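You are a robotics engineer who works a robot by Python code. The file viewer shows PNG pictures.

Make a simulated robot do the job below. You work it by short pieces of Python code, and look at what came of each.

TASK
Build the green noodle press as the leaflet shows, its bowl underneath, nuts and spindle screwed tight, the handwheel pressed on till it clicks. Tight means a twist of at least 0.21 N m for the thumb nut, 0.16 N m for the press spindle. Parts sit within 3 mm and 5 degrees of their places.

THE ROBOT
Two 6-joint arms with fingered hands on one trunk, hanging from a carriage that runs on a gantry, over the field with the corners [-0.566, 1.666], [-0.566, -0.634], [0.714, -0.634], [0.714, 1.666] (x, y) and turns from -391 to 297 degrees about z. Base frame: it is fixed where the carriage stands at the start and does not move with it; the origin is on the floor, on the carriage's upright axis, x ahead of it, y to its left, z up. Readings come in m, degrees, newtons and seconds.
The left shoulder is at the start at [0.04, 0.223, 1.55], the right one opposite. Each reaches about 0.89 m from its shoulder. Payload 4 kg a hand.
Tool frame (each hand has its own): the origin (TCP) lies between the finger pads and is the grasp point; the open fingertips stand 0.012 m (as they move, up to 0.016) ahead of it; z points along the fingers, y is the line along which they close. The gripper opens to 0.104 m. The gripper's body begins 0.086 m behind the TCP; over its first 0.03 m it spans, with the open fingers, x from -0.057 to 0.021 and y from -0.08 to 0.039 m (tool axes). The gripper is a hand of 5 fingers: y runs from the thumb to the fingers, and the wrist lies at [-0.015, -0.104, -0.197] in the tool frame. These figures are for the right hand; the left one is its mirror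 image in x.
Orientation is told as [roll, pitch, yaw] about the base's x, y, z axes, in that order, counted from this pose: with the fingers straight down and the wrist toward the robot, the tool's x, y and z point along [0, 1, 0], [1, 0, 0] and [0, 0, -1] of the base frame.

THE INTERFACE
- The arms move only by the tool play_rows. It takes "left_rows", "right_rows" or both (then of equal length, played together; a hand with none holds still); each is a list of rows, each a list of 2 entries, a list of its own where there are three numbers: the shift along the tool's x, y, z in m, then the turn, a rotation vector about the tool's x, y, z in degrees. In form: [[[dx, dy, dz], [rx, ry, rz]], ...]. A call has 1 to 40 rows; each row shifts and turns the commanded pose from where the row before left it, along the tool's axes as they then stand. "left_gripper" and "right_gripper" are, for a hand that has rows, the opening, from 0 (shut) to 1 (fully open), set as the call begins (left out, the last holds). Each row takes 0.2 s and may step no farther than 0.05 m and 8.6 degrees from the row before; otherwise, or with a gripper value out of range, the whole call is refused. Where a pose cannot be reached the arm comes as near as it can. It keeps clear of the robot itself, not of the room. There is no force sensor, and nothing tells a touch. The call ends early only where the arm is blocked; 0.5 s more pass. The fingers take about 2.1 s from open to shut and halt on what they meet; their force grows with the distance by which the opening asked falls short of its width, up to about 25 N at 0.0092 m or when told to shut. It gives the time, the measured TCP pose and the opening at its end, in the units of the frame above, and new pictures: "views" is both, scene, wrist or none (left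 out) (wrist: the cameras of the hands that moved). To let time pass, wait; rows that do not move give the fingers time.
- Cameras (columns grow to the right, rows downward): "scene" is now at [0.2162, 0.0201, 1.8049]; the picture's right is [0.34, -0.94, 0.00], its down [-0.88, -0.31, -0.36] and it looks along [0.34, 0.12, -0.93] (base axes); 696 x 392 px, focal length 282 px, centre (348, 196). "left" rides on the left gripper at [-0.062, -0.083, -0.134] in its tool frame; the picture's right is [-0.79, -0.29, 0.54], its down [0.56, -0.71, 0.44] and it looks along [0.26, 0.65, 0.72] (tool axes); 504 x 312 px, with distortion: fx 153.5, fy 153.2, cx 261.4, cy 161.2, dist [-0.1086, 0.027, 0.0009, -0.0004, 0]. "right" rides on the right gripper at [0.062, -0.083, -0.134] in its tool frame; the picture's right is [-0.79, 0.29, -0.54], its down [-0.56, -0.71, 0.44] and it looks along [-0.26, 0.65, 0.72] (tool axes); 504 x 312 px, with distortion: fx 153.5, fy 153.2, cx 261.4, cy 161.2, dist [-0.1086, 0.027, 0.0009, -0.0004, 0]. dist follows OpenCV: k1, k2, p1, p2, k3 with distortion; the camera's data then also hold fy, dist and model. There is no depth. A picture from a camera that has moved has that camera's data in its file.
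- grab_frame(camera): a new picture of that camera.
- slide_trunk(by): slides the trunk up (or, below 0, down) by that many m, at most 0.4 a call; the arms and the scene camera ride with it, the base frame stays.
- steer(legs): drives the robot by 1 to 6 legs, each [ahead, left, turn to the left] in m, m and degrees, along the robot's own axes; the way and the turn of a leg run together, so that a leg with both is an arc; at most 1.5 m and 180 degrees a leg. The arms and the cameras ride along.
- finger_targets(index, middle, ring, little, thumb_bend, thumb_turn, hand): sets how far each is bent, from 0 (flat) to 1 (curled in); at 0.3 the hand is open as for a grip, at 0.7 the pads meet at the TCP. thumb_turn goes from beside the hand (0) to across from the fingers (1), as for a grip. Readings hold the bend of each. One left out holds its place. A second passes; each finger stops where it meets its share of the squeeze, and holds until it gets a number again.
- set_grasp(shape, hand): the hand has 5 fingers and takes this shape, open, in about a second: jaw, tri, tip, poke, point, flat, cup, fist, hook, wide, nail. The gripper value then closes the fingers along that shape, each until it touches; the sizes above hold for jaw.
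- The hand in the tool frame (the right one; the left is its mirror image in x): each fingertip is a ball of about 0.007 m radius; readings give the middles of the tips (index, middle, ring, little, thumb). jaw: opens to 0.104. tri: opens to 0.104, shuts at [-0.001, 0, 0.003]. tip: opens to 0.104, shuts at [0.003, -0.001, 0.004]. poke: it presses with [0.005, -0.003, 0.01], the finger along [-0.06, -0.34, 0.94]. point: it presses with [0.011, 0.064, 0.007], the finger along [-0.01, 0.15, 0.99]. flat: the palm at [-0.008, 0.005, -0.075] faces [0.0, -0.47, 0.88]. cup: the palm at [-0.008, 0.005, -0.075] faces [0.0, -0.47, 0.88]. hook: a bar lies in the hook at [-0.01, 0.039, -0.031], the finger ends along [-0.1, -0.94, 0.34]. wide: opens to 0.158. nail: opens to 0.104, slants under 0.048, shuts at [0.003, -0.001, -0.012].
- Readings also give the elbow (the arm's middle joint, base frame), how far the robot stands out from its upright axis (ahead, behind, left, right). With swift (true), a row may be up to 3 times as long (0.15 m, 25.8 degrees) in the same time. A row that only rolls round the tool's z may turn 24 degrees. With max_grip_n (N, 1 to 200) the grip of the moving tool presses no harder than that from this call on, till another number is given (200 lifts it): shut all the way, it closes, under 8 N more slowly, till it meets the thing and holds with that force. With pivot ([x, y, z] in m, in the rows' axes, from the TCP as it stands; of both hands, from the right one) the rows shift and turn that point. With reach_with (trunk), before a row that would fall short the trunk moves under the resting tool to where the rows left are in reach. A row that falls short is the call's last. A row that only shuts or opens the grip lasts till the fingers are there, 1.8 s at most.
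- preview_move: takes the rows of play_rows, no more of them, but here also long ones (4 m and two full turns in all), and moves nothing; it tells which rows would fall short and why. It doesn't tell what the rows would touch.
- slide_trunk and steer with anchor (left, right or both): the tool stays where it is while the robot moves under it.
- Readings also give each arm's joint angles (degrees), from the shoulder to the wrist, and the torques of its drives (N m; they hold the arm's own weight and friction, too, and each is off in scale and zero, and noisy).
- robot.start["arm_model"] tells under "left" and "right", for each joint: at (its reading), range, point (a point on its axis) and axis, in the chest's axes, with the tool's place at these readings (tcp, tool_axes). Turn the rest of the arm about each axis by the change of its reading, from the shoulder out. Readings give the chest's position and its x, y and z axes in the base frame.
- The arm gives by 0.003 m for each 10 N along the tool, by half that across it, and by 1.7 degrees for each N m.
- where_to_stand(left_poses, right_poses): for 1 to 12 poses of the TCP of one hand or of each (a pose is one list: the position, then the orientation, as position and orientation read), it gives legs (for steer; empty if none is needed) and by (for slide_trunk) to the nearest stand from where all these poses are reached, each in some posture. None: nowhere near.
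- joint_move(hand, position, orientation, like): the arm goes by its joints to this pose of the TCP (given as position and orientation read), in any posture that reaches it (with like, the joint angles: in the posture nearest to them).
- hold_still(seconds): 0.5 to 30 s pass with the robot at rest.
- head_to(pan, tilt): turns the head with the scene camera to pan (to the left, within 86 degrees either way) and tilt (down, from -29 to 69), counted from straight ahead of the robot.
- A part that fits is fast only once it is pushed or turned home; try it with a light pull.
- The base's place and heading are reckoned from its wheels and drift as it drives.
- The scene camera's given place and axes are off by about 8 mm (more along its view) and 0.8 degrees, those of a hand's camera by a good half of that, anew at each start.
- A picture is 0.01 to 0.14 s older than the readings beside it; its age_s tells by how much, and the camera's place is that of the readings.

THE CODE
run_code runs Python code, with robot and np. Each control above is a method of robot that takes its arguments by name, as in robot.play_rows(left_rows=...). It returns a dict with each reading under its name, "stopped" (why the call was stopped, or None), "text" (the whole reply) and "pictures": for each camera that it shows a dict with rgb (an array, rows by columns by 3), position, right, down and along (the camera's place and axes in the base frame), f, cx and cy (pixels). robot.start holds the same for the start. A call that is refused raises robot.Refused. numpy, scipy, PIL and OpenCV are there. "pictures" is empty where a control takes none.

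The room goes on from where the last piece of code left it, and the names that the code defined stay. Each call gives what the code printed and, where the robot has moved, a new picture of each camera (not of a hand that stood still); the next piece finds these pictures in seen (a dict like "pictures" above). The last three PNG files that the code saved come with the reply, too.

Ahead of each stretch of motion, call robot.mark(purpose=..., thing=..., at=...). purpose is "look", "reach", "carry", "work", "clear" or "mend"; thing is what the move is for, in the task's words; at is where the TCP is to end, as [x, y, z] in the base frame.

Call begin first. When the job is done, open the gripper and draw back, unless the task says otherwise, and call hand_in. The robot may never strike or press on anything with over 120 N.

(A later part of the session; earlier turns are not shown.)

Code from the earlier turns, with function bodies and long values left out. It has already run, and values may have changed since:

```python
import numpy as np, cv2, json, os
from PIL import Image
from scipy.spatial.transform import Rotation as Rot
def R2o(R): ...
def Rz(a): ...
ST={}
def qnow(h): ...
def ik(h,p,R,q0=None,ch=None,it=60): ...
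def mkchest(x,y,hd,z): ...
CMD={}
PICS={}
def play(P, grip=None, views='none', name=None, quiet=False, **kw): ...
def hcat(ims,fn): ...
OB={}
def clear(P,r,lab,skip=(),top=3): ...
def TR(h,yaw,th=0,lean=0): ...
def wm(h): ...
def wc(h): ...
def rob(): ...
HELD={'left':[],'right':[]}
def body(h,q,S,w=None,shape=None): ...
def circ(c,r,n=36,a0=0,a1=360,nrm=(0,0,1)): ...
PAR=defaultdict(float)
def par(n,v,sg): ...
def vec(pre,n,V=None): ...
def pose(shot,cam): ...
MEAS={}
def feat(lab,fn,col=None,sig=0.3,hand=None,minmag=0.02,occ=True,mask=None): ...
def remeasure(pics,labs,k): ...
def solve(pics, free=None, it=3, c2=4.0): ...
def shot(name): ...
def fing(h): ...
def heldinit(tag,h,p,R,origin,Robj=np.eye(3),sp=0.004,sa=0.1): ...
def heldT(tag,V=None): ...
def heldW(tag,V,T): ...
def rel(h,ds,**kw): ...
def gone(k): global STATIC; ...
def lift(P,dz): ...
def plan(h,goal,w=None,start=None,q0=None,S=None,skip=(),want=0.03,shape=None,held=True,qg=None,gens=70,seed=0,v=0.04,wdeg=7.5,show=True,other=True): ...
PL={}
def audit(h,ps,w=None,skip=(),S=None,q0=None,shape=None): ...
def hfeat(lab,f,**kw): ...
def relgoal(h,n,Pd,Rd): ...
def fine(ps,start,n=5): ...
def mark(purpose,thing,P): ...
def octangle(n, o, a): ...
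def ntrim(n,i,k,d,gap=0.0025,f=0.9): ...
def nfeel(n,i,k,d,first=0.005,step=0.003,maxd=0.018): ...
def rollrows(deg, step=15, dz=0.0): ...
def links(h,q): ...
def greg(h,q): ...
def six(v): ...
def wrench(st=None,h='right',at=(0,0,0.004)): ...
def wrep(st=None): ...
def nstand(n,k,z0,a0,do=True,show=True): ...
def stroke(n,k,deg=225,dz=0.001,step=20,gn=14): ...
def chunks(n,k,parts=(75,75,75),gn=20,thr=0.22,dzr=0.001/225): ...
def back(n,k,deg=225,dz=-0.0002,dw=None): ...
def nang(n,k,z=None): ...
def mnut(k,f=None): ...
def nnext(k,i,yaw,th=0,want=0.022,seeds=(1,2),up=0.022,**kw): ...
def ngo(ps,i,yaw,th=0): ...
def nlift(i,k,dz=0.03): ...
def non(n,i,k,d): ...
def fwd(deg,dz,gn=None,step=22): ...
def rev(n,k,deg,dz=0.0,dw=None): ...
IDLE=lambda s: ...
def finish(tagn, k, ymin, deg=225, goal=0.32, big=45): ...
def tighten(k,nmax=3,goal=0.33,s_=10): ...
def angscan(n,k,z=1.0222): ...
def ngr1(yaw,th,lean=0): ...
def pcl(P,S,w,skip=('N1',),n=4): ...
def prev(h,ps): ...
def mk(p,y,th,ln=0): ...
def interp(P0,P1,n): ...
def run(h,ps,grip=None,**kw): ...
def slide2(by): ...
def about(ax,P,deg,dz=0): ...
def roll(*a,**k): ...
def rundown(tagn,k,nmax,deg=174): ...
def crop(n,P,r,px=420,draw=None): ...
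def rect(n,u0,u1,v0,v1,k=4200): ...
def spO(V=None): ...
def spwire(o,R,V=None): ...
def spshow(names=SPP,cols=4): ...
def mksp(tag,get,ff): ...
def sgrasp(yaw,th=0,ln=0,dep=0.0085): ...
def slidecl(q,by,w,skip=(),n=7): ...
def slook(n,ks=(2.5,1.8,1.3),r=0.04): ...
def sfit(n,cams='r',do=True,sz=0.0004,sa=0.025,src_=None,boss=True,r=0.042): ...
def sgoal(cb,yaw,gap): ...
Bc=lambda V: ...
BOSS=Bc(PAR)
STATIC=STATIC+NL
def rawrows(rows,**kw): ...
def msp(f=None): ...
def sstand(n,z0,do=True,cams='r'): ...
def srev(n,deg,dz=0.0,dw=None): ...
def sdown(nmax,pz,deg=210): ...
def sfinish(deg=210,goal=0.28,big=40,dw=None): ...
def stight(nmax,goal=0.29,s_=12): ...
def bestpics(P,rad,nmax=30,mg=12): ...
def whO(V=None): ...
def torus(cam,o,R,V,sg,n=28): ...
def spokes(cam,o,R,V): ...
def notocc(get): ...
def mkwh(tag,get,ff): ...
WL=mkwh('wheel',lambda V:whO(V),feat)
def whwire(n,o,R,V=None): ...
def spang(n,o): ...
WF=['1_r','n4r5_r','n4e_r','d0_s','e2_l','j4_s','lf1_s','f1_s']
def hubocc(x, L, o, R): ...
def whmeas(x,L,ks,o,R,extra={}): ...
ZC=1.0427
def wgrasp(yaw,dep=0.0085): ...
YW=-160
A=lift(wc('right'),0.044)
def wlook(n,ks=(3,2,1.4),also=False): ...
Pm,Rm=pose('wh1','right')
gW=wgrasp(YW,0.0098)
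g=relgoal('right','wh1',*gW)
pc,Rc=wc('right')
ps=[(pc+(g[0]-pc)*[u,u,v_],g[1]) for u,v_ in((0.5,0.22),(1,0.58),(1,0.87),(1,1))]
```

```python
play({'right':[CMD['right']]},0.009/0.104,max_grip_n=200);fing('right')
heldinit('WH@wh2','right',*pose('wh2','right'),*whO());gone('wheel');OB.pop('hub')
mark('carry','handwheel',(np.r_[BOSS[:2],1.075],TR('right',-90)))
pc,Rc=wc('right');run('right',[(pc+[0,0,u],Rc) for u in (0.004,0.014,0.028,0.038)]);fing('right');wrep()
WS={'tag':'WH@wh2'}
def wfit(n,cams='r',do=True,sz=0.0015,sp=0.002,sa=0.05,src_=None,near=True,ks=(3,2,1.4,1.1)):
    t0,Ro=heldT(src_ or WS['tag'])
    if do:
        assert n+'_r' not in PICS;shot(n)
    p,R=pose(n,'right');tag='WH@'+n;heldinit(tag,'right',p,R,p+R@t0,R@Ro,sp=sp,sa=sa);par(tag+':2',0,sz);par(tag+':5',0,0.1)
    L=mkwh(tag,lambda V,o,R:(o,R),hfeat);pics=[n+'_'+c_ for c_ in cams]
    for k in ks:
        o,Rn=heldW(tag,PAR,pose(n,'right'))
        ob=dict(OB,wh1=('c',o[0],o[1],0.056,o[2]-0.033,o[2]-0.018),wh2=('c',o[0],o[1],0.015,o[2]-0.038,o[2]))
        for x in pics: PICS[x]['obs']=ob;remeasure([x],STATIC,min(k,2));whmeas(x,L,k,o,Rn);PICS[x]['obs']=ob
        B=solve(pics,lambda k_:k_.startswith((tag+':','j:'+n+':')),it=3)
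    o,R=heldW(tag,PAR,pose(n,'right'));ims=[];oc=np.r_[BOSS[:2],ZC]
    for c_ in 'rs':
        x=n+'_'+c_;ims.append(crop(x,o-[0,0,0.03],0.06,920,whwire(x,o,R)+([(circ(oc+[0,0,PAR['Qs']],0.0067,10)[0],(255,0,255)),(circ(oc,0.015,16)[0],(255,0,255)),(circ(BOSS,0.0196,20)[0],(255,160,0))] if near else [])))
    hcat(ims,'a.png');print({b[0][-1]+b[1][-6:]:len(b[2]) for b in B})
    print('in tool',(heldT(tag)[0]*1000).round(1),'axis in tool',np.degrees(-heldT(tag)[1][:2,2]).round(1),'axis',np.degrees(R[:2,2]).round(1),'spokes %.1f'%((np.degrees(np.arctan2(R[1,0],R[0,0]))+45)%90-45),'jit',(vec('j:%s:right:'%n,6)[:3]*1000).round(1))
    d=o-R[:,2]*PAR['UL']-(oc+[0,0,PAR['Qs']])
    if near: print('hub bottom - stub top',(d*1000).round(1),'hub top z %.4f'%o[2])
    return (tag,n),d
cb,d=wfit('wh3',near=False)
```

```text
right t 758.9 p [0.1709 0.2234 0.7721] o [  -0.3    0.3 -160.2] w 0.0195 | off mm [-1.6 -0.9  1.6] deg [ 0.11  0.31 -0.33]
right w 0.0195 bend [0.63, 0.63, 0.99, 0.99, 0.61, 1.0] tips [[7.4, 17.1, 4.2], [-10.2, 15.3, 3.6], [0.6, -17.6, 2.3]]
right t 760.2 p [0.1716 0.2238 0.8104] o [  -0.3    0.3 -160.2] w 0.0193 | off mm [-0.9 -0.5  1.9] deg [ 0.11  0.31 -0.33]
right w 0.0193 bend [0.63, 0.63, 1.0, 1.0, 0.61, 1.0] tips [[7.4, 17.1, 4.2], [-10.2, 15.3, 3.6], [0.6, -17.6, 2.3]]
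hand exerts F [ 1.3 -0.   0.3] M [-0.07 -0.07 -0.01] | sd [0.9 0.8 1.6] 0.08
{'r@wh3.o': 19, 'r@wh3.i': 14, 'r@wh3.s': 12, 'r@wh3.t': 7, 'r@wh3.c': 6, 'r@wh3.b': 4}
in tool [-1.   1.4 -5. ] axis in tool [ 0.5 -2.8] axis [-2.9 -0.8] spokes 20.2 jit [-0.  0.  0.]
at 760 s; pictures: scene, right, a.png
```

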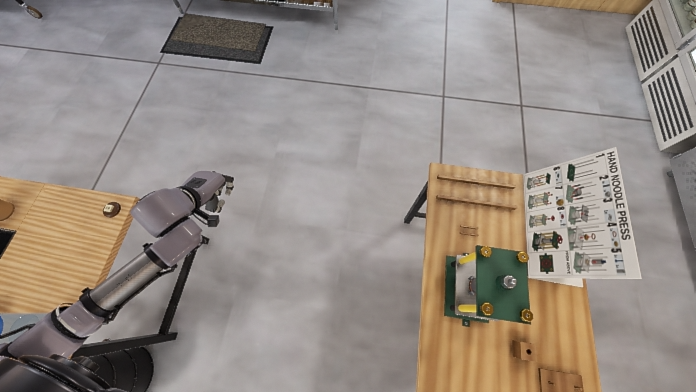

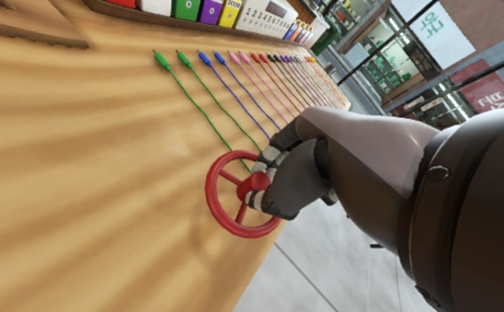

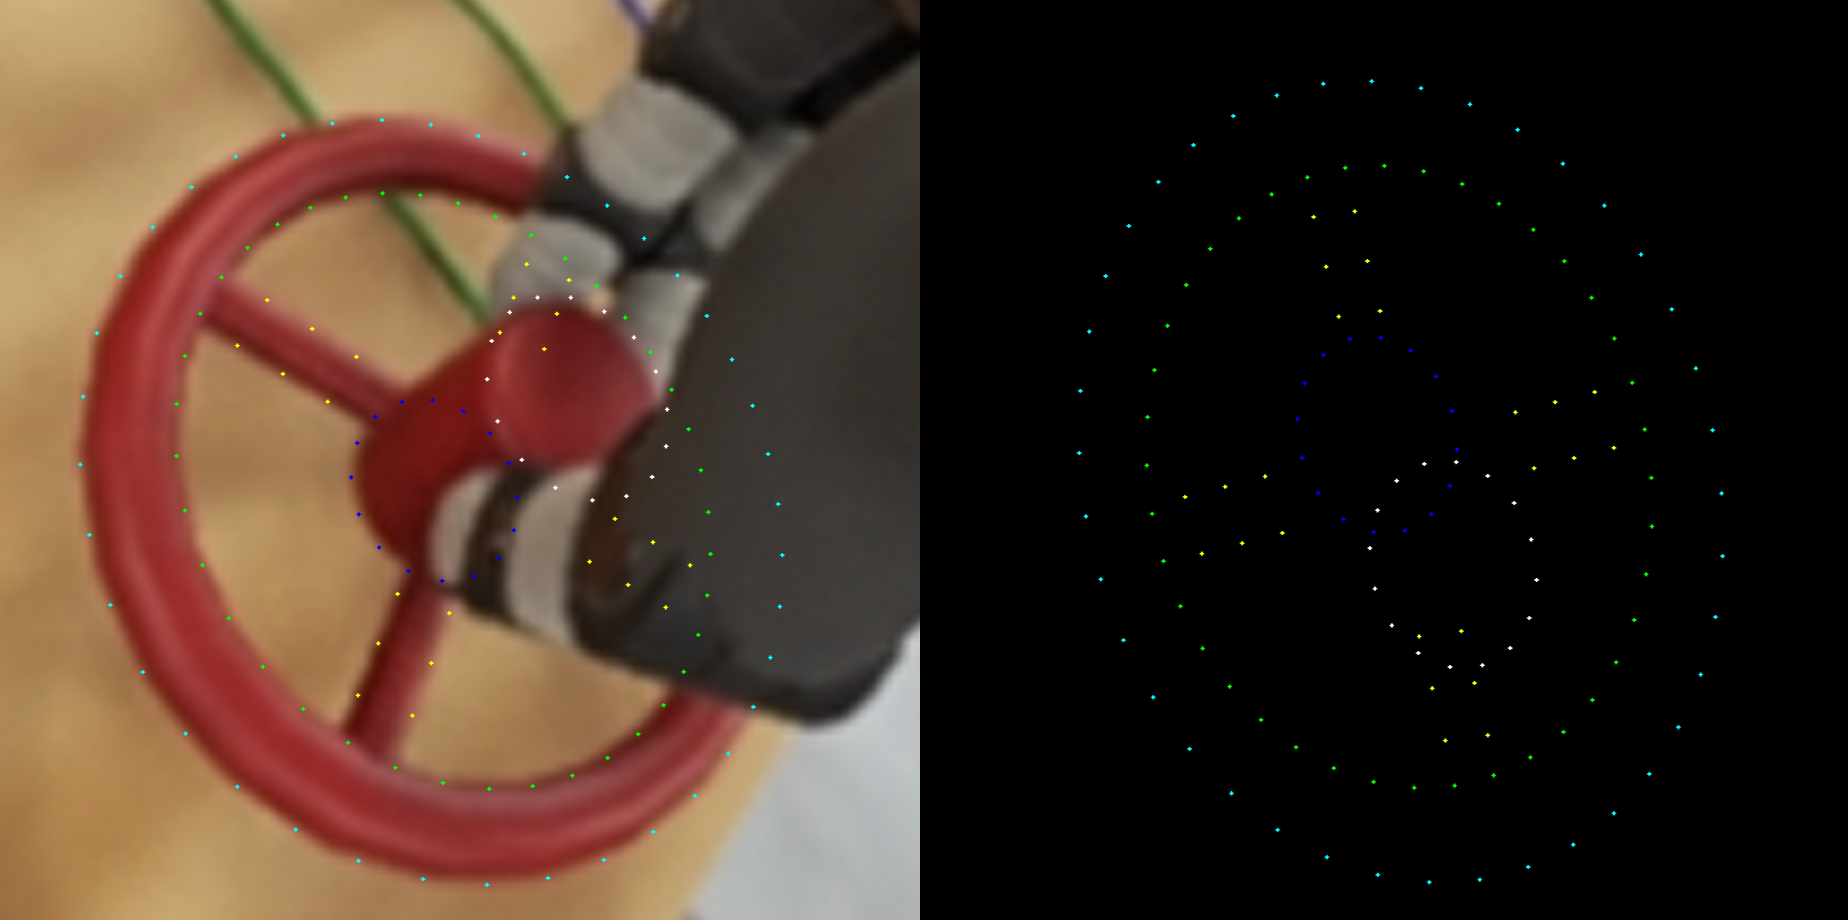

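```python
WS['tag']=cb[0];t_,Ro=heldT(cb[0])
HELD['right']=[(t_-Ro[:,2]*0.024,0.0135),(t_-Ro[:,2]*0.010,0.0135)]+[(t_-Ro[:,2]*PAR['Ud']+Ro@np.array([np.cos(a_),np.sin(a_),0])*0.048,0.0075) for a_ in np.linspace(0,2*np.pi,20,endpoint=False)]
def wgoal(cb,gap,sp=90):
    t,Ro=heldT(cb[0]);R=Rz(sp)@Ro.T
    return np.r_[BOSS[:2],ZC+PAR['Qs']+gap+PAR['UL']]-R@t,R
g=wgoal(cb,0.008);print(g[0],R2o(g[1]));c_=[]
for sd in (1,2,3):
    ps=plan('right',lift(g,0.018),want=0.028,gens=80,seed=sd,v=0.042,wdeg=7,qg=np.array([3,-4,104,-40,-96,71.]));c_.append((len(ps)+PL['right']['lack']*500,ps))
ps=min(c_,key=lambda c:c[0])[1]+[lift(g,0.007),g];audit('right',fine(ps,wc('right'),3))
q=qnow('right')
for p,R in ps:
    q,e=ik('right',p,R,q,mkchest(*rob()));print(p.round(3),R2o(R).round(0),q.round(0),clear(*body('right',q,rob(),0.02,'tri'),(),1))
print(prev('right',ps+[lift(g,-0.035)])['text'][:200])
```

```text
[0.6597 0.1659 1.0996] [ -0.5429  -2.8011 -90.3547]
right plan rows 16 len 0.59 (direct 0.58) minclear 0.024 lack 0.003 margin 12 q5 -66 q [  3.  -5. 104. -45. -96.  70.]
right plan rows 16 len 0.59 (direct 0.58) minclear 0.024 lack 0.002 margin 12 q5 -66 q [  3.  -5. 104. -45. -96.  70.]
right plan rows 16 len 0.59 (direct 0.58) minclear 0.024 lack 0.001 margin 12 q5 -66 q [  3.  -5. 104. -45. -96.  70.]
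right rows 54 err 0.0000 margin 12 jump 2 q5 -67 [  2.  -5. 101. -44. -93.  72.] [(0.0064, 'stub', 'held'), (0.0244, 'collar', 'held'), (0.0261, 'nutFR', 'held')]
[0.188 0.221 0.821] [  -0.   -0. -157.] [-40.   5.  76. -16. -69. 158.] [(0.0471, 'table', 'held')]
[0.22  0.216 0.844] [  -0.   -1. -151.] [-40.   4.  82. -20. -75. 153.] [(0.0702, 'table', 'held')]
[0.252 0.21  0.866] [  -0.   -1. -146.] [-39.   3.  88. -23. -79. 147.] [(0.0927, 'table', 'held')]
[0.284 0.205 0.889] [  -0.   -1. -142.] [-39.   2.  92. -26. -82. 142.] [(0.1153, 'table', 'held')]
[0.316 0.2   0.912] [   0.   -2. -137.] [-37.   2.  97. -29. -85. 136.] [(0.1204, 'nutFR', 'cam')]
[0.347 0.195 0.935] [   1.   -1. -133.] [-36.   1. 101. -31. -88. 130.] [(0.1001, 'nutFR', 'cam')]
[0.379 0.19  0.96 ] [   1.   -2. -128.] [-34.   0. 105. -34. -90. 124.] [(0.091, 'nutFR', 'cam')]
[0.409 0.185 0.984] [   2.   -2. -124.] [-31.  -0. 108. -36. -92. 117.] [(0.0949, 'nutFR', 'cam')]
[0.44  0.181 1.009] [   2.   -2. -119.] [-29.  -1. 111. -38. -93. 110.] [(0.0699, 'gtop', 'held')]
[0.47  0.177 1.035] [   3.   -2. -115.] [-25.  -2. 113. -40. -94. 103.] [(0.0409, 'gtop', 'held')]
[0.501 0.173 1.059] [   3.   -3. -110.] [-21.  -3. 115. -42. -95.  96.] [(0.0285, 'nutFR', 'held')]
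[0.533 0.169 1.082] [   3.   -3. -105.] [-17.  -3. 115. -44. -96.  89.] [(0.0332, 'nutFR', 'held')]
[0.568 0.167 1.101] [   3.   -4. -100.] [-12.  -4. 115. -45. -96.  82.] [(0.0361, 'stub', 'held')]
[0.605 0.165 1.115] [  2.  -4. -96.] [ -6.  -5. 112. -46. -96.  75.] [(0.0284, 'stub', 'held')]
[0.644 0.165 1.119] [  0.  -3. -92.] [  0.  -5. 106. -45. -96.  71.] [(0.0271, 'stub', 'held')]
[0.66  0.166 1.118] [ -1.  -3. -90.] [  3.  -5. 104. -45. -96.  70.] [(0.0244, 'stub', 'held')]
[0.66  0.166 1.107] [ -1.  -3. -90.] [  2.  -5. 102. -44. -94.  71.] [(0.0134, 'stub', 'held')]
[0.66  0.166 1.1  ] [ -1.  -3. -90.] [  2.  -5. 101. -44. -93.  72.] [(0.0064, 'stub', 'held')]
every row is in reach
right fingertips at the last pose, as now bent (base frame): [[0.666, 0.149, 1.061], [0.649, 0.15, 1.061], [0.634, 0.174, 1.131], [0.618, 0.177, 1.136], [0.66, 0.183, 1.062]]
at 760 s; pictures: scene
```

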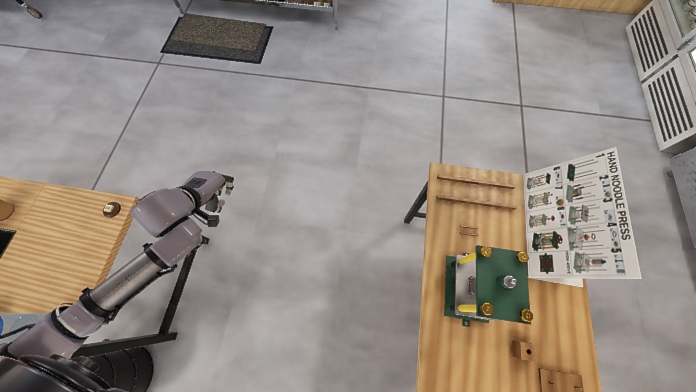

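```python
par('SSx',BOSS[0],0.001);par('SSy',BOSS[1],0.001);par('SSz',ZC,0.002);par('SSa',np.radians(octangle('wh3_s',np.r_[BOSS[:2],ZC],PAR['QA'])),0.2)
getS=lambda V:(np.array([V['SSx'],V['SSy'],V['SSz']]),Rz(np.degrees(V['SSa'])))
SL=[l for l in mksp('collar+stub',getS,feat) if l[-1] in 'tbsc']
pics=['wh1_s','wh2_s','wh3_s']
for ks in (1.6,1.2,1.0):
    for x in pics: PICS[x]['obs']=None;remeasure([x],STATIC+SL,ks)
    solve(pics,lambda k_:k_ in('SSz','SSa') or any(k_.startswith('j:%s:scene'%x[:-2]) for x in pics),it=3)
print({k:round(PAR[k],4) for k in('SSx','SSy','SSz','SSa')})
im0=crop('wh3_s',np.r_[BOSS[:2],1.035],0.04,700,spwire(*getS(PAR))[:-1]+[(circ(BOSS,0.0196,20)[0],(255,255,0))]);Image.fromarray(im0).save('b.png')
run('right',ps);fing('right');wrep()
cb,d=wfit('wh4')
```

```text
{'SSx': 0.6588, 'SSy': 0.1647, 'SSz': np.float64(1.042), 'SSa': np.float64(0.033)}
right t 764.2 p [0.6594 0.1674 1.0994] o [ -0.8  -2.7 -90.3] w 0.0193 | off mm [-0.5  0.7 -0.2] deg [0.1  0.26 0.01]
right w 0.0193 bend [0.63, 0.63, 1.0, 1.0, 0.61, 1.0] tips [[7.4, 17.1, 4.2], [-10.2, 15.3, 3.6], [0.6, -17.6, 2.3]]
hand exerts F [-0.   0.8 -0.5] M [-0.07  0.01  0.01] | sd [0.8 1.3 1.1] 0.08
{'rYSFR.c': 3, 'rgtop.L': 12, 'rodFL.t': 15, 'rodFL.b': 9, 'rodFR.t': 12, 'rodFR.b': 11, 'rodBL.t': 13, 'rodBL.b': 8, 'r@wh4.o': 18, 'r@wh4.i': 16, 'r@wh4.s': 12, 'r@wh4.t': 8, 'r@wh4.c': 7, 'r@wh4.b': 5}
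in tool [-0.7  1.4 -4.4] axis in tool [-0.3 -1.4] axis [1.1 1.3] spokes -0.0 jit [ 0.8 -0.6 -0.7]
hub bottom - stub top [-0.  -0.6  6.8] hub top z 1.1034
at 764 s; pictures: scene, right, b.png, a.png
```

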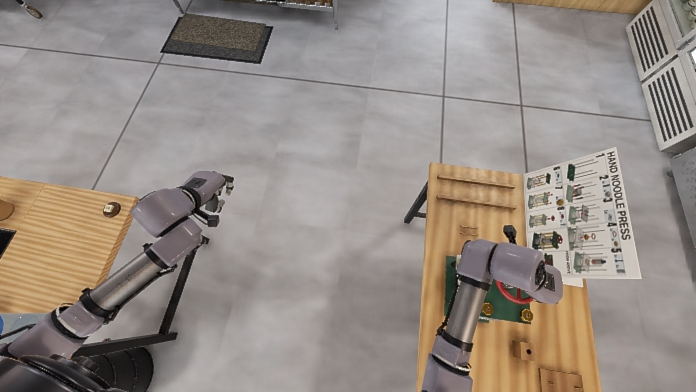

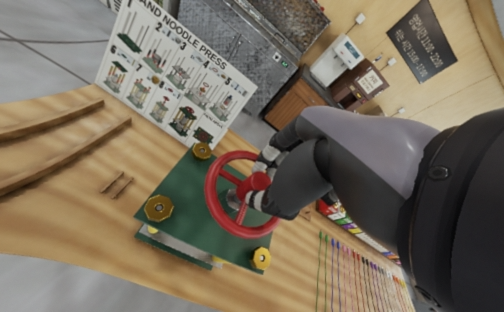

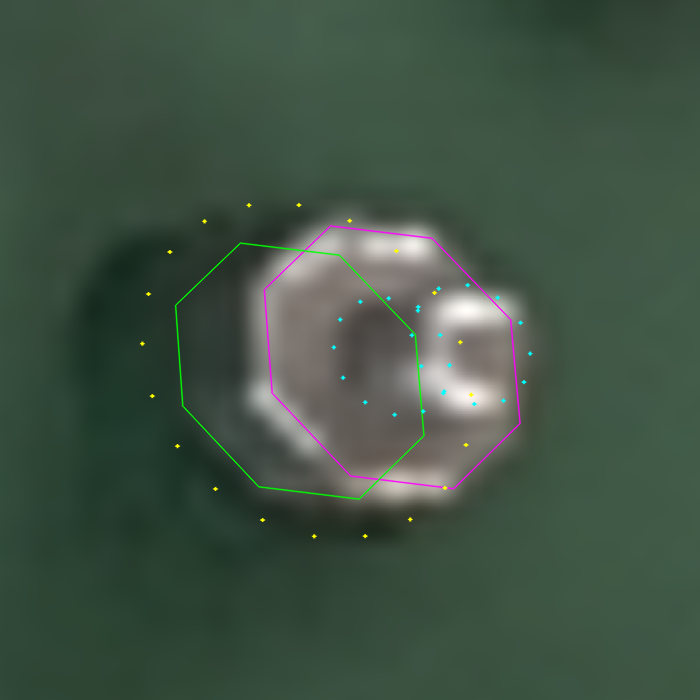

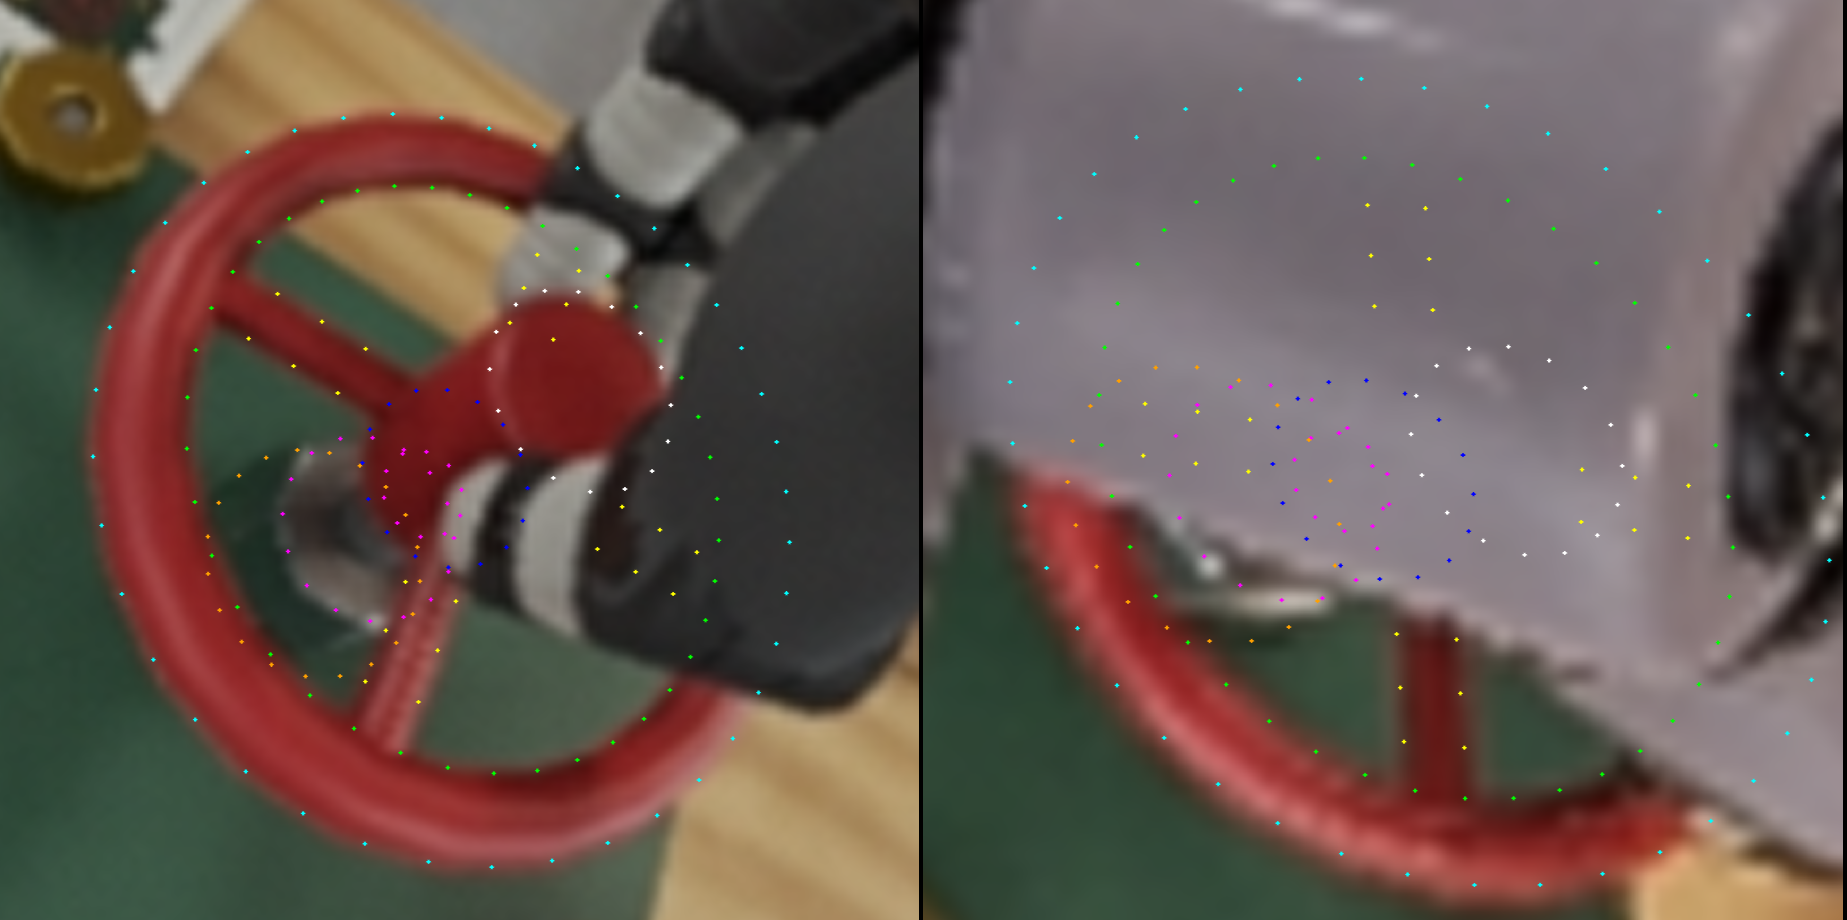

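```python
ZC=1.0423
cb,d=wfit('wh4',cams='rs',do=False,src_='WH@wh3')
```

```text
{'rYSFR.c': 3, 'rgtop.L': 12, 'rodFL.t': 15, 'rodFL.b': 9, 'rodFR.t': 12, 'rodFR.b': 11, 'rodBL.t': 13, 'rodBL.b': 8, 'r@wh4.o': 18, 'r@wh4.i': 16, 'r@wh4.s': 12, 'r@wh4.t': 8, 'r@wh4.c': 7, 'r@wh4.b': 5, 'slock.h': 10, 'sodFR.t': 5, 'sodBR.t': 12, 'sodBR.b': 9, 's@wh4.o': 6, 's@wh4.i': 5}
in tool [-0.7  1.4 -4.3] axis in tool [-0.3 -1.3] axis [1.1 1.4] spokes -0.0 jit [ 0.8 -0.6 -0.7]
hub bottom - stub top [-0.1 -0.7  7.2] hub top z 1.1034
at 764 s; pictures: a.png
```

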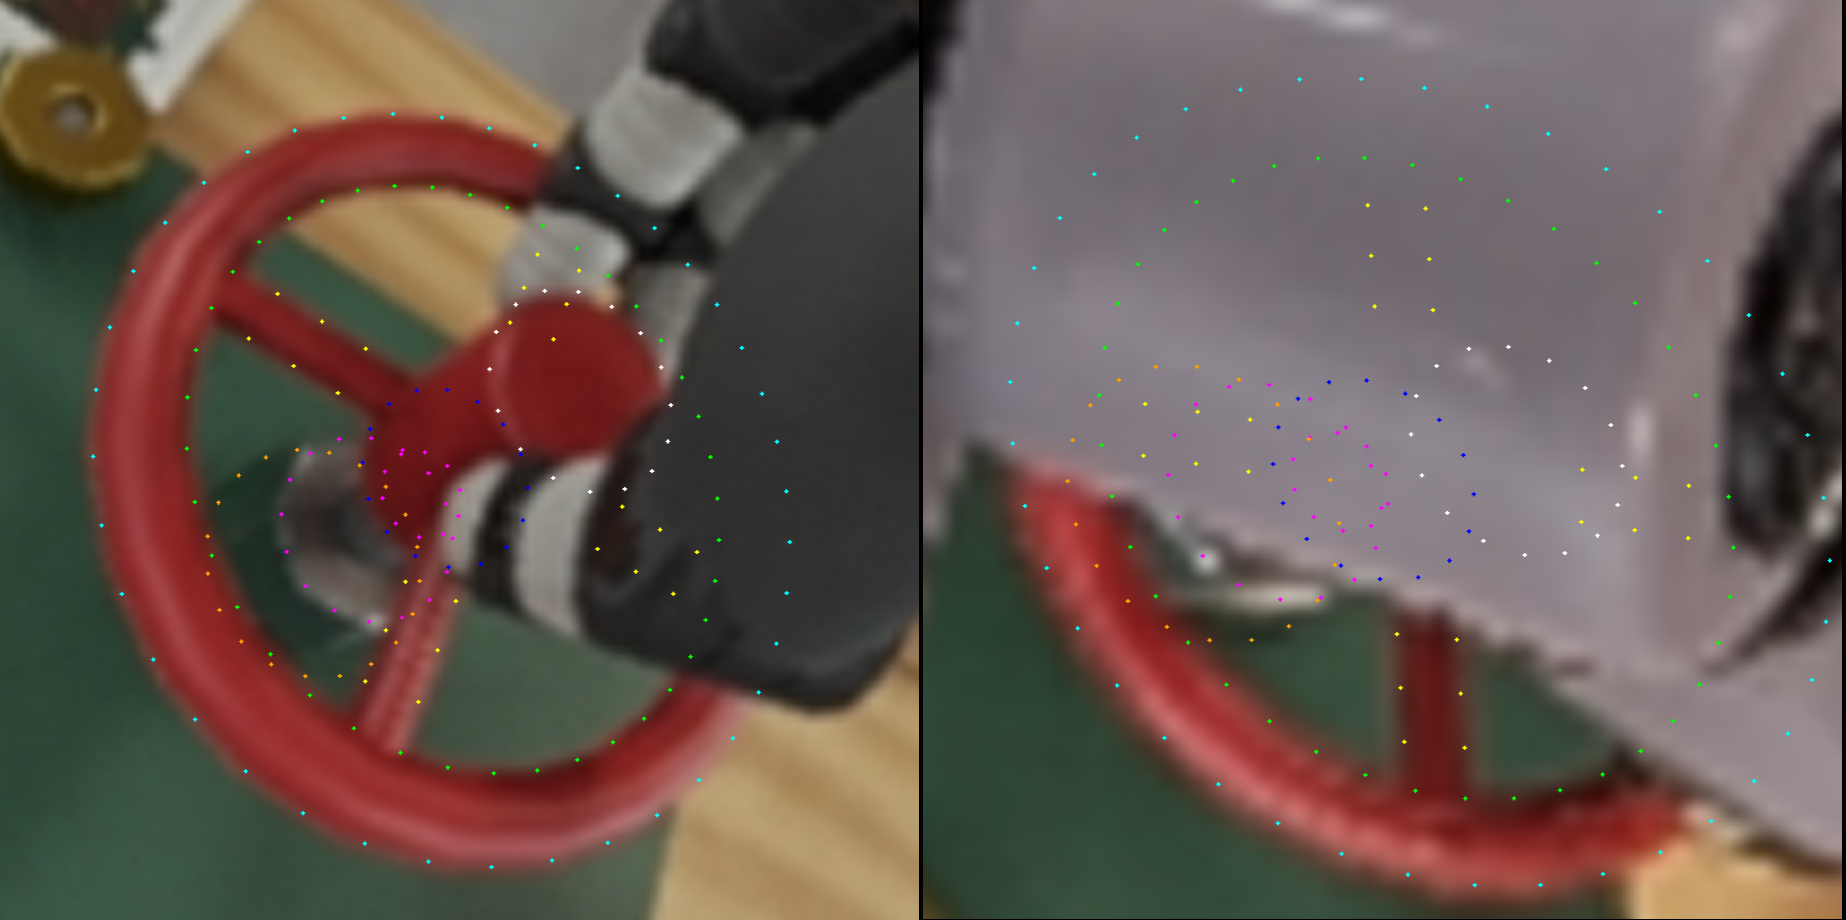

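```python
WS['tag']=cb[0];o,Rw=heldW(cb[0],PAR,pose('wh4','right'));pc,Rc=wc('right');piv=pc+(o-Rw[:,2]*PAR['UL']-pose('wh4','right')[0])
Q=Rot.from_rotvec(np.cross(Rw[:,2],[0,0,1])*0.65).as_matrix();g=(piv+Q@(pc-piv)+[-d[0],-d[1],-(d[2]-0.0025)],Q@Rc)
run('right',interp((pc,Rc),g,2));wrep()
cb,d=wfit('wh5',cams='rs',sa=0.02,sp=0.001,sz=0.0006)
```

```text
right t 765.1 p [0.6589 0.1661 1.0943] o [  0.   -1.7 -90.5] w 0.0193 | off mm [-0.7 -0.7 -0.6] deg [ 0.19  0.16 -0.15]
hand exerts F [ 0.2  0.8 -0.8] M [-0.04 -0.05 -0.  ] | sd [0.8 1.3 1. ] 0.08
{'rYSFR.c': 3, 'rgtop.L': 11, 'rodFL.t': 15, 'rodFL.b': 9, 'rodFR.t': 12, 'rodFR.b': 11, 'rodBL.t': 14, 'rodBL.b': 7, 'r@wh5.o': 18, 'r@wh5.i': 16, 'r@wh5.s': 12, 'r@wh5.t': 9, 'r@wh5.c': 7, 'r@wh5.b': 5, 'slock.h': 10, 'sodBR.t': 12, 'sodBR.b': 10, 's@wh5.o': 6, 's@wh5.i': 6}
in tool [-0.6  1.3 -4.4] axis in tool [-0.8 -1.2] axis [0.8 0.6] spokes -0.1 jit [ 0.6 -0.2 -0.5]
hub bottom - stub top [-0.5 -0.1  2.3] hub top z 1.0986
at 765 s; pictures: scene, right, a.png
```

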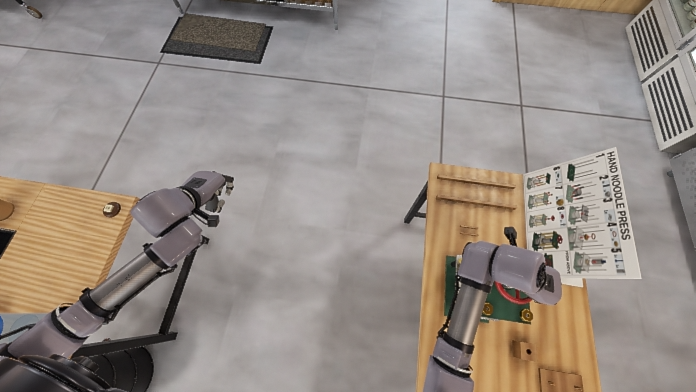

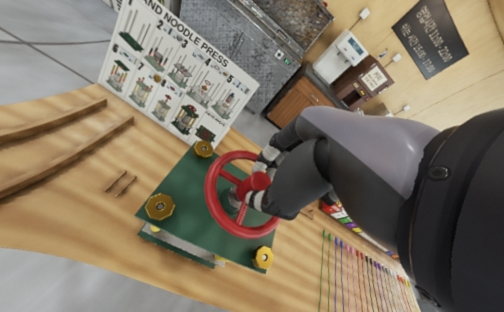

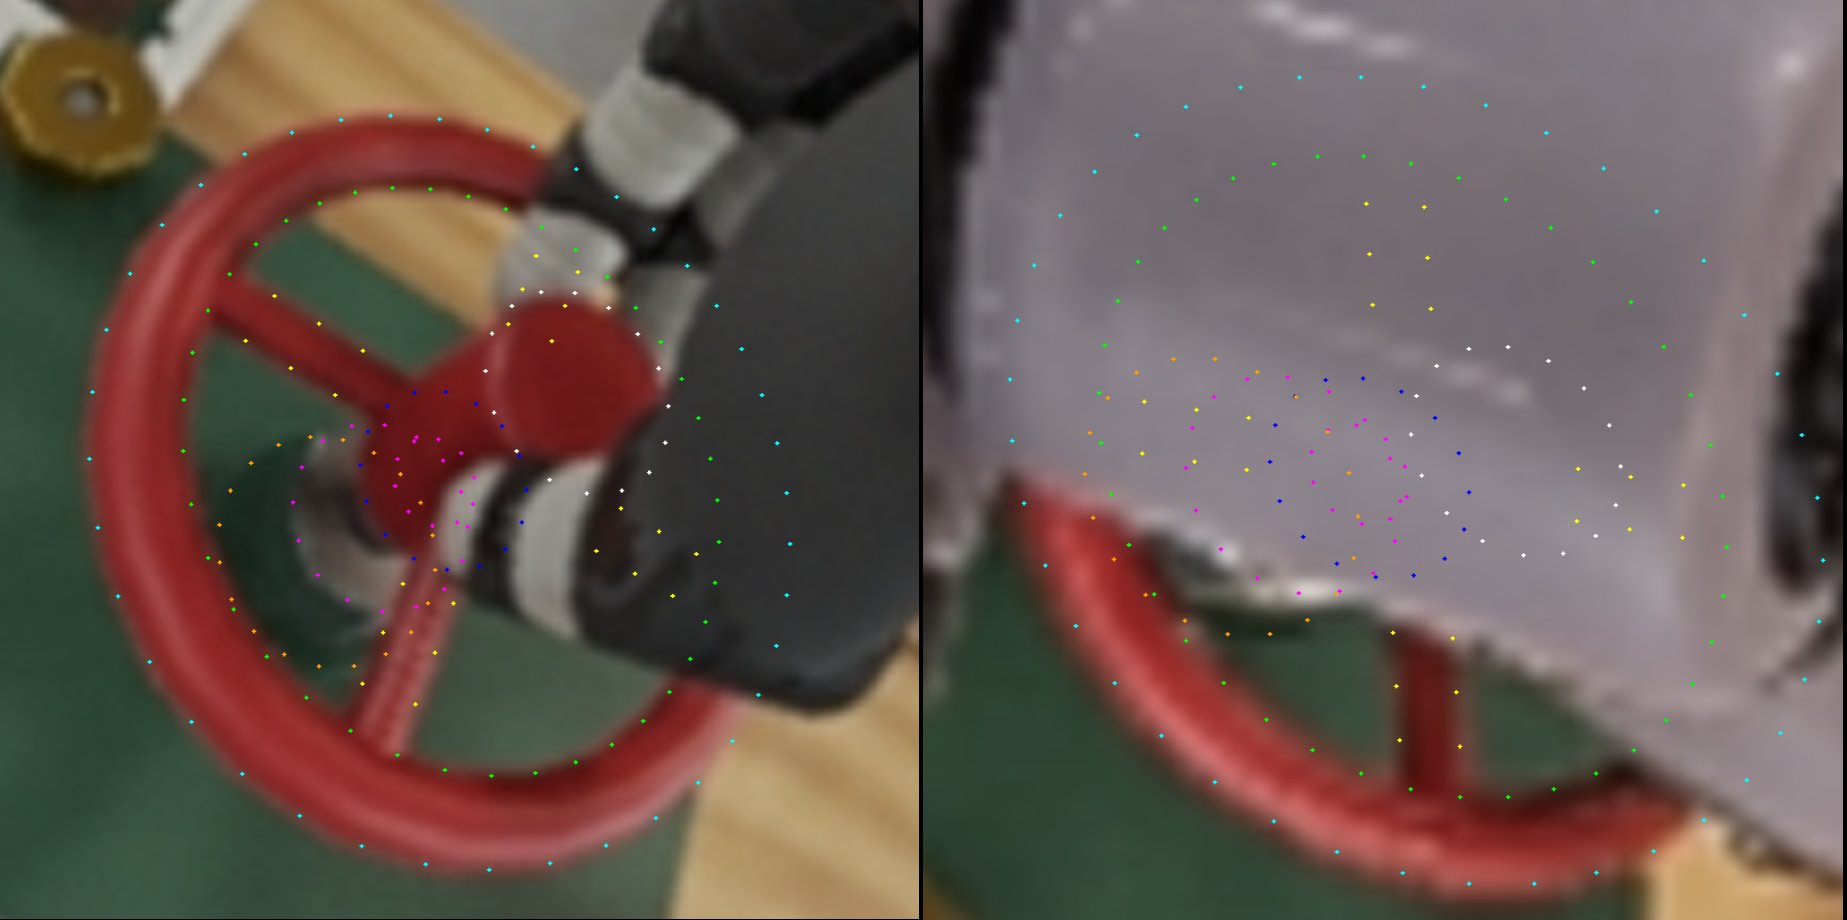

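```python
WS['tag']=cb[0];f0=wrench()[0]
rel('right',[[0.0004,0.0001,-0.001],[0.0004,0.0001,-0.0066]],v=0.0035,blend=0);f=wrep()
if f[2]-f0[2]<2.5:
    rel('right',[[0,0,-0.006]],v=0.004);f=wrep()
cb,d=wfit('wh6',cams='rs',sa=0.02,sp=0.001,sz=0.0006)
```

```text
right t 766.1 p [0.6604 0.167  1.0882] o [ -0.1  -1.7 -90.5] w 0.0192 | off mm [ 0.4  0.1 -0.1] deg [ 0.19  0.26 -0.16]
hand exerts F [-0.2 -0.6 -1.8] M [-0.02  0.03 -0.01] | sd [0.8 1.3 1. ] 0.08
right t 767.0 p [0.6583 0.166  1.0822] o [ -0.1  -1.7 -90.5] w 0.0189 | off mm [-1.7 -0.9 -0.1] deg [ 0.19  0.26 -0.16]
hand exerts F [-0.3  1.1 -0.1] M [-0.02  0.03 -0.03] | sd [0.8 1.3 1.1] 0.08
{'rYSFR.c': 3, 'rgtop.L': 11, 'rodFL.t': 14, 'rodFL.b': 9, 'rodFR.t': 12, 'rodFR.b': 12, 'rodBL.t': 15, 'rodBL.b': 6, 'r@wh6.o': 18, 'r@wh6.i': 17, 'r@wh6.s': 12, 'r@wh6.t': 8, 'r@wh6.c': 7, 'r@wh6.b': 4, 'slock.h': 10, 'sodFR.t': 6, 'sodBR.t': 12, 'sodBR.b': 9, 's@wh6.o': 6, 's@wh6.i': 5}
in tool [-0.6  1.4 -4. ] axis in tool [-0.3 -0.7] axis [0.4 1. ] spokes -0.9 jit [ 1.5  0.5 -0.4]
hub bottom - stub top [ 0.  -0.5 -9.7] hub top z 1.0866
at 767 s; pictures: scene, right, a.png
```

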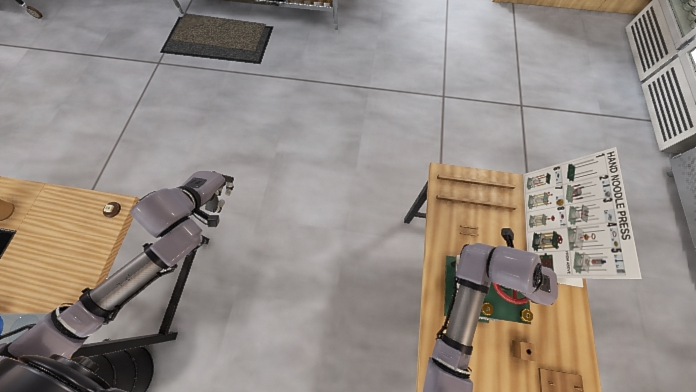

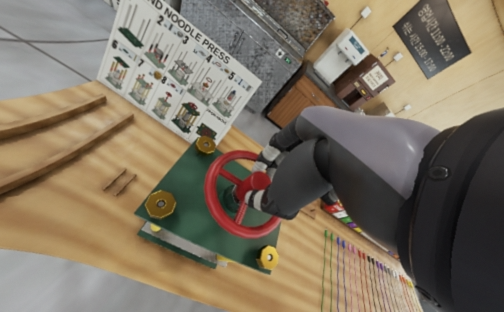

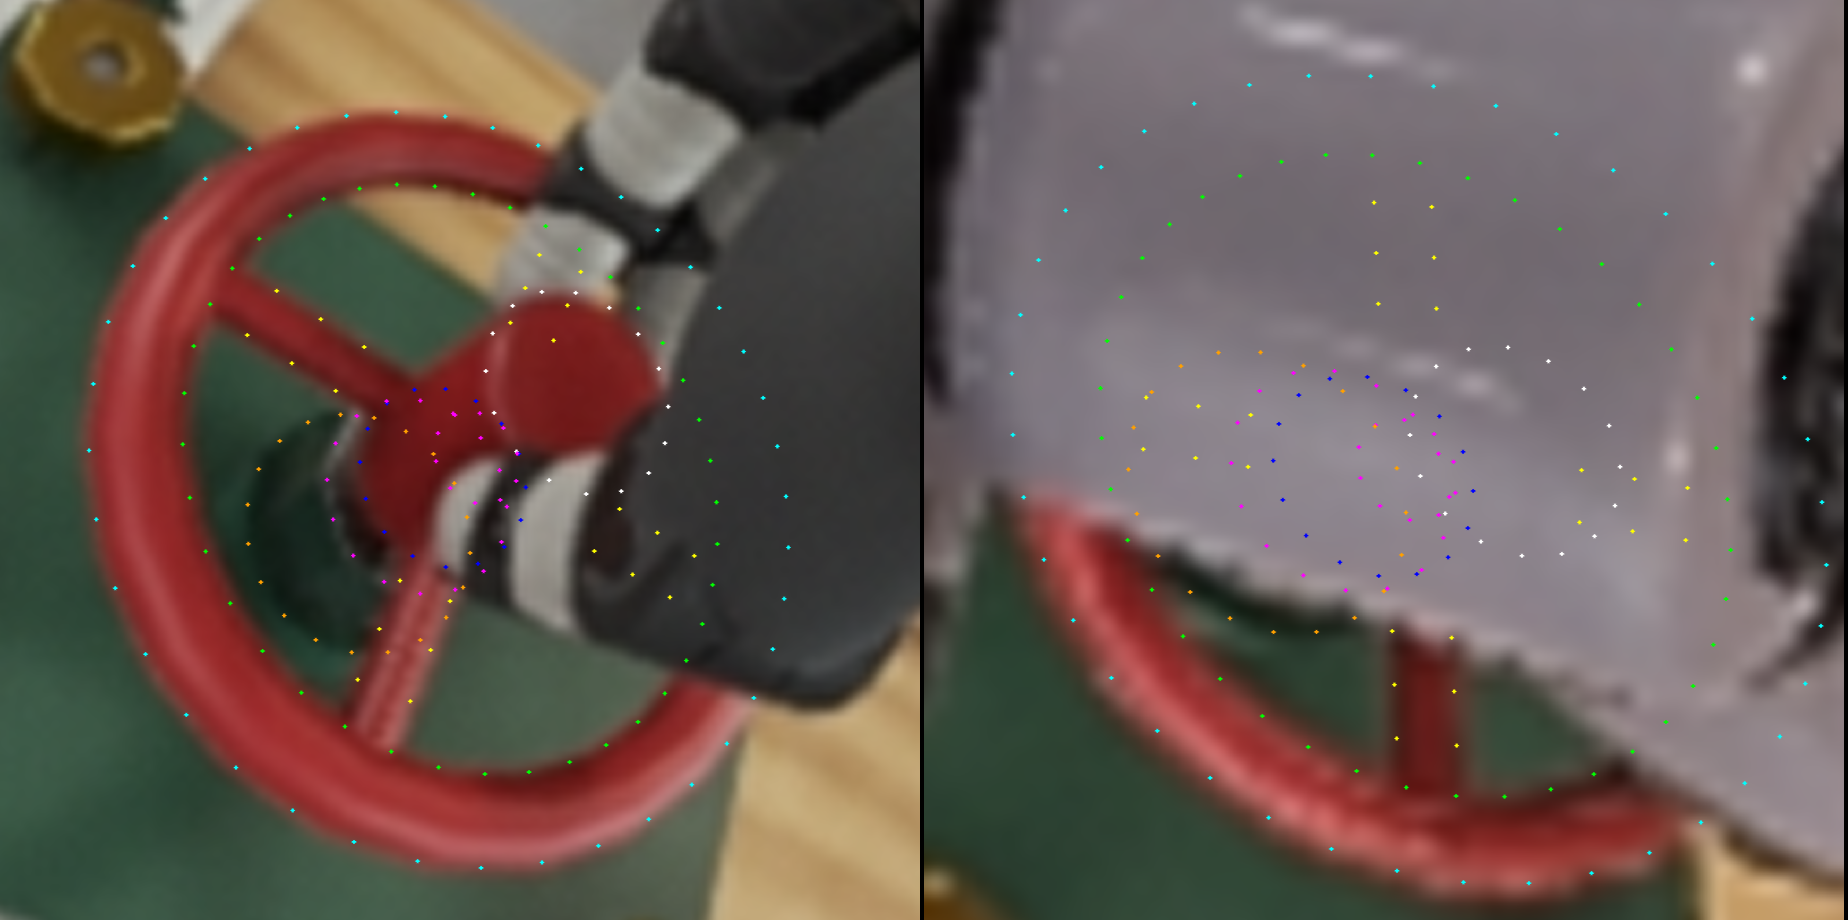

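```python
mark('work','handwheel',lift(wc('right'),-0.008));PH=[]
def pstep(s_):
    rel('right',[[0,0,-s_]],v=0.004);f=wrench()[0];ft_=np.array(ST['right_fingertips'])
    PH.append((round(wc('right')[0][2],4),round(wm('right')[0][2],4),round(f[2],1)));print('   cmd %.4f meas %.4f F'%PH[-1][:2],f[:3].round(1),'w',ST['right_grip_width'],'tips z',(ft_[[0,1,4],2]*1000).round(1));return f
for s_ in (0.006,0.004,0.004,0.004):
    f=pstep(s_)
    if f[2]>20: break
cb,d=wfit('wh7',cams='rs',sa=0.02,sp=0.001,sz=0.0015)
```

```text
right t 767.8 p [0.6601 0.1666 1.0774] o [ -0.1  -1.7 -90.5] w 0.0188 | off mm [ 0.1 -0.3  1.1] deg [ 0.19  0.26 -0.16]
   cmd 1.0763 meas 1.0774 F [0.8 1.8 0.5] w 0.0188 tips z [4.2 3.6 2.3]
right t 768.7 p [0.6588 0.1658 1.0732] o [  0.   -1.7 -90.6] w 0.0189 | off mm [-1.2 -1.1  0.9] deg [ 0.19  0.16 -0.25]
   cmd 1.0723 meas 1.0732 F [1.6 2.3 5.7] w 0.0189 tips z [4.2 3.6 2.3]
right t 769.2 p [0.659  0.1656 1.0727] o [ -0.1  -1.8 -90.5] w 0.0191 | off mm [-1.  -1.3  4.4] deg [ 0.09  0.26 -0.16]
   cmd 1.0683 meas 1.0727 F [ 4.   5.2 16. ] w 0.0191 tips z [4.2 2.7 2.3]
right t 769.8 p [0.6604 0.1658 1.0733] o [  0.   -1.9 -90.6] w 0.0194 | off mm [ 0.4 -1.1  9. ] deg [-0.01  0.16 -0.25]
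   cmd 1.0643 meas 1.0733 F [ 6.9  9.4 28.4] w 0.0194 tips z [2.9 2.7 1.9]
{'rYSFR.c': 3, 'rgtop.L': 11, 'rgtop.R': 3, 'rodFL.t': 15, 'rodFL.b': 9, 'rodFR.t': 12, 'rodFR.b': 9, 'rodBL.t': 13, 'rodBL.b': 7, 'r@wh7.o': 18, 'r@wh7.i': 17, 'r@wh7.s': 11, 'r@wh7.t': 7, 'r@wh7.c': 7, 'r@wh7.b': 5, 'slock.h': 10, 'sodFR.t': 7, 'sodBR.t': 12, 'sodBR.b': 10, 's@wh7.o': 6, 's@wh7.i': 5}
in tool [-1.4  1.2 -4.6] axis in tool [ 0.3 -1.7] axis [-0.3  0.2] spokes -0.4 jit [1.  0.7 0. ]
hub bottom - stub top [  0.   -0.8 -18.3] hub top z 1.0780
at 770 s; pictures: scene, right, a.png
```

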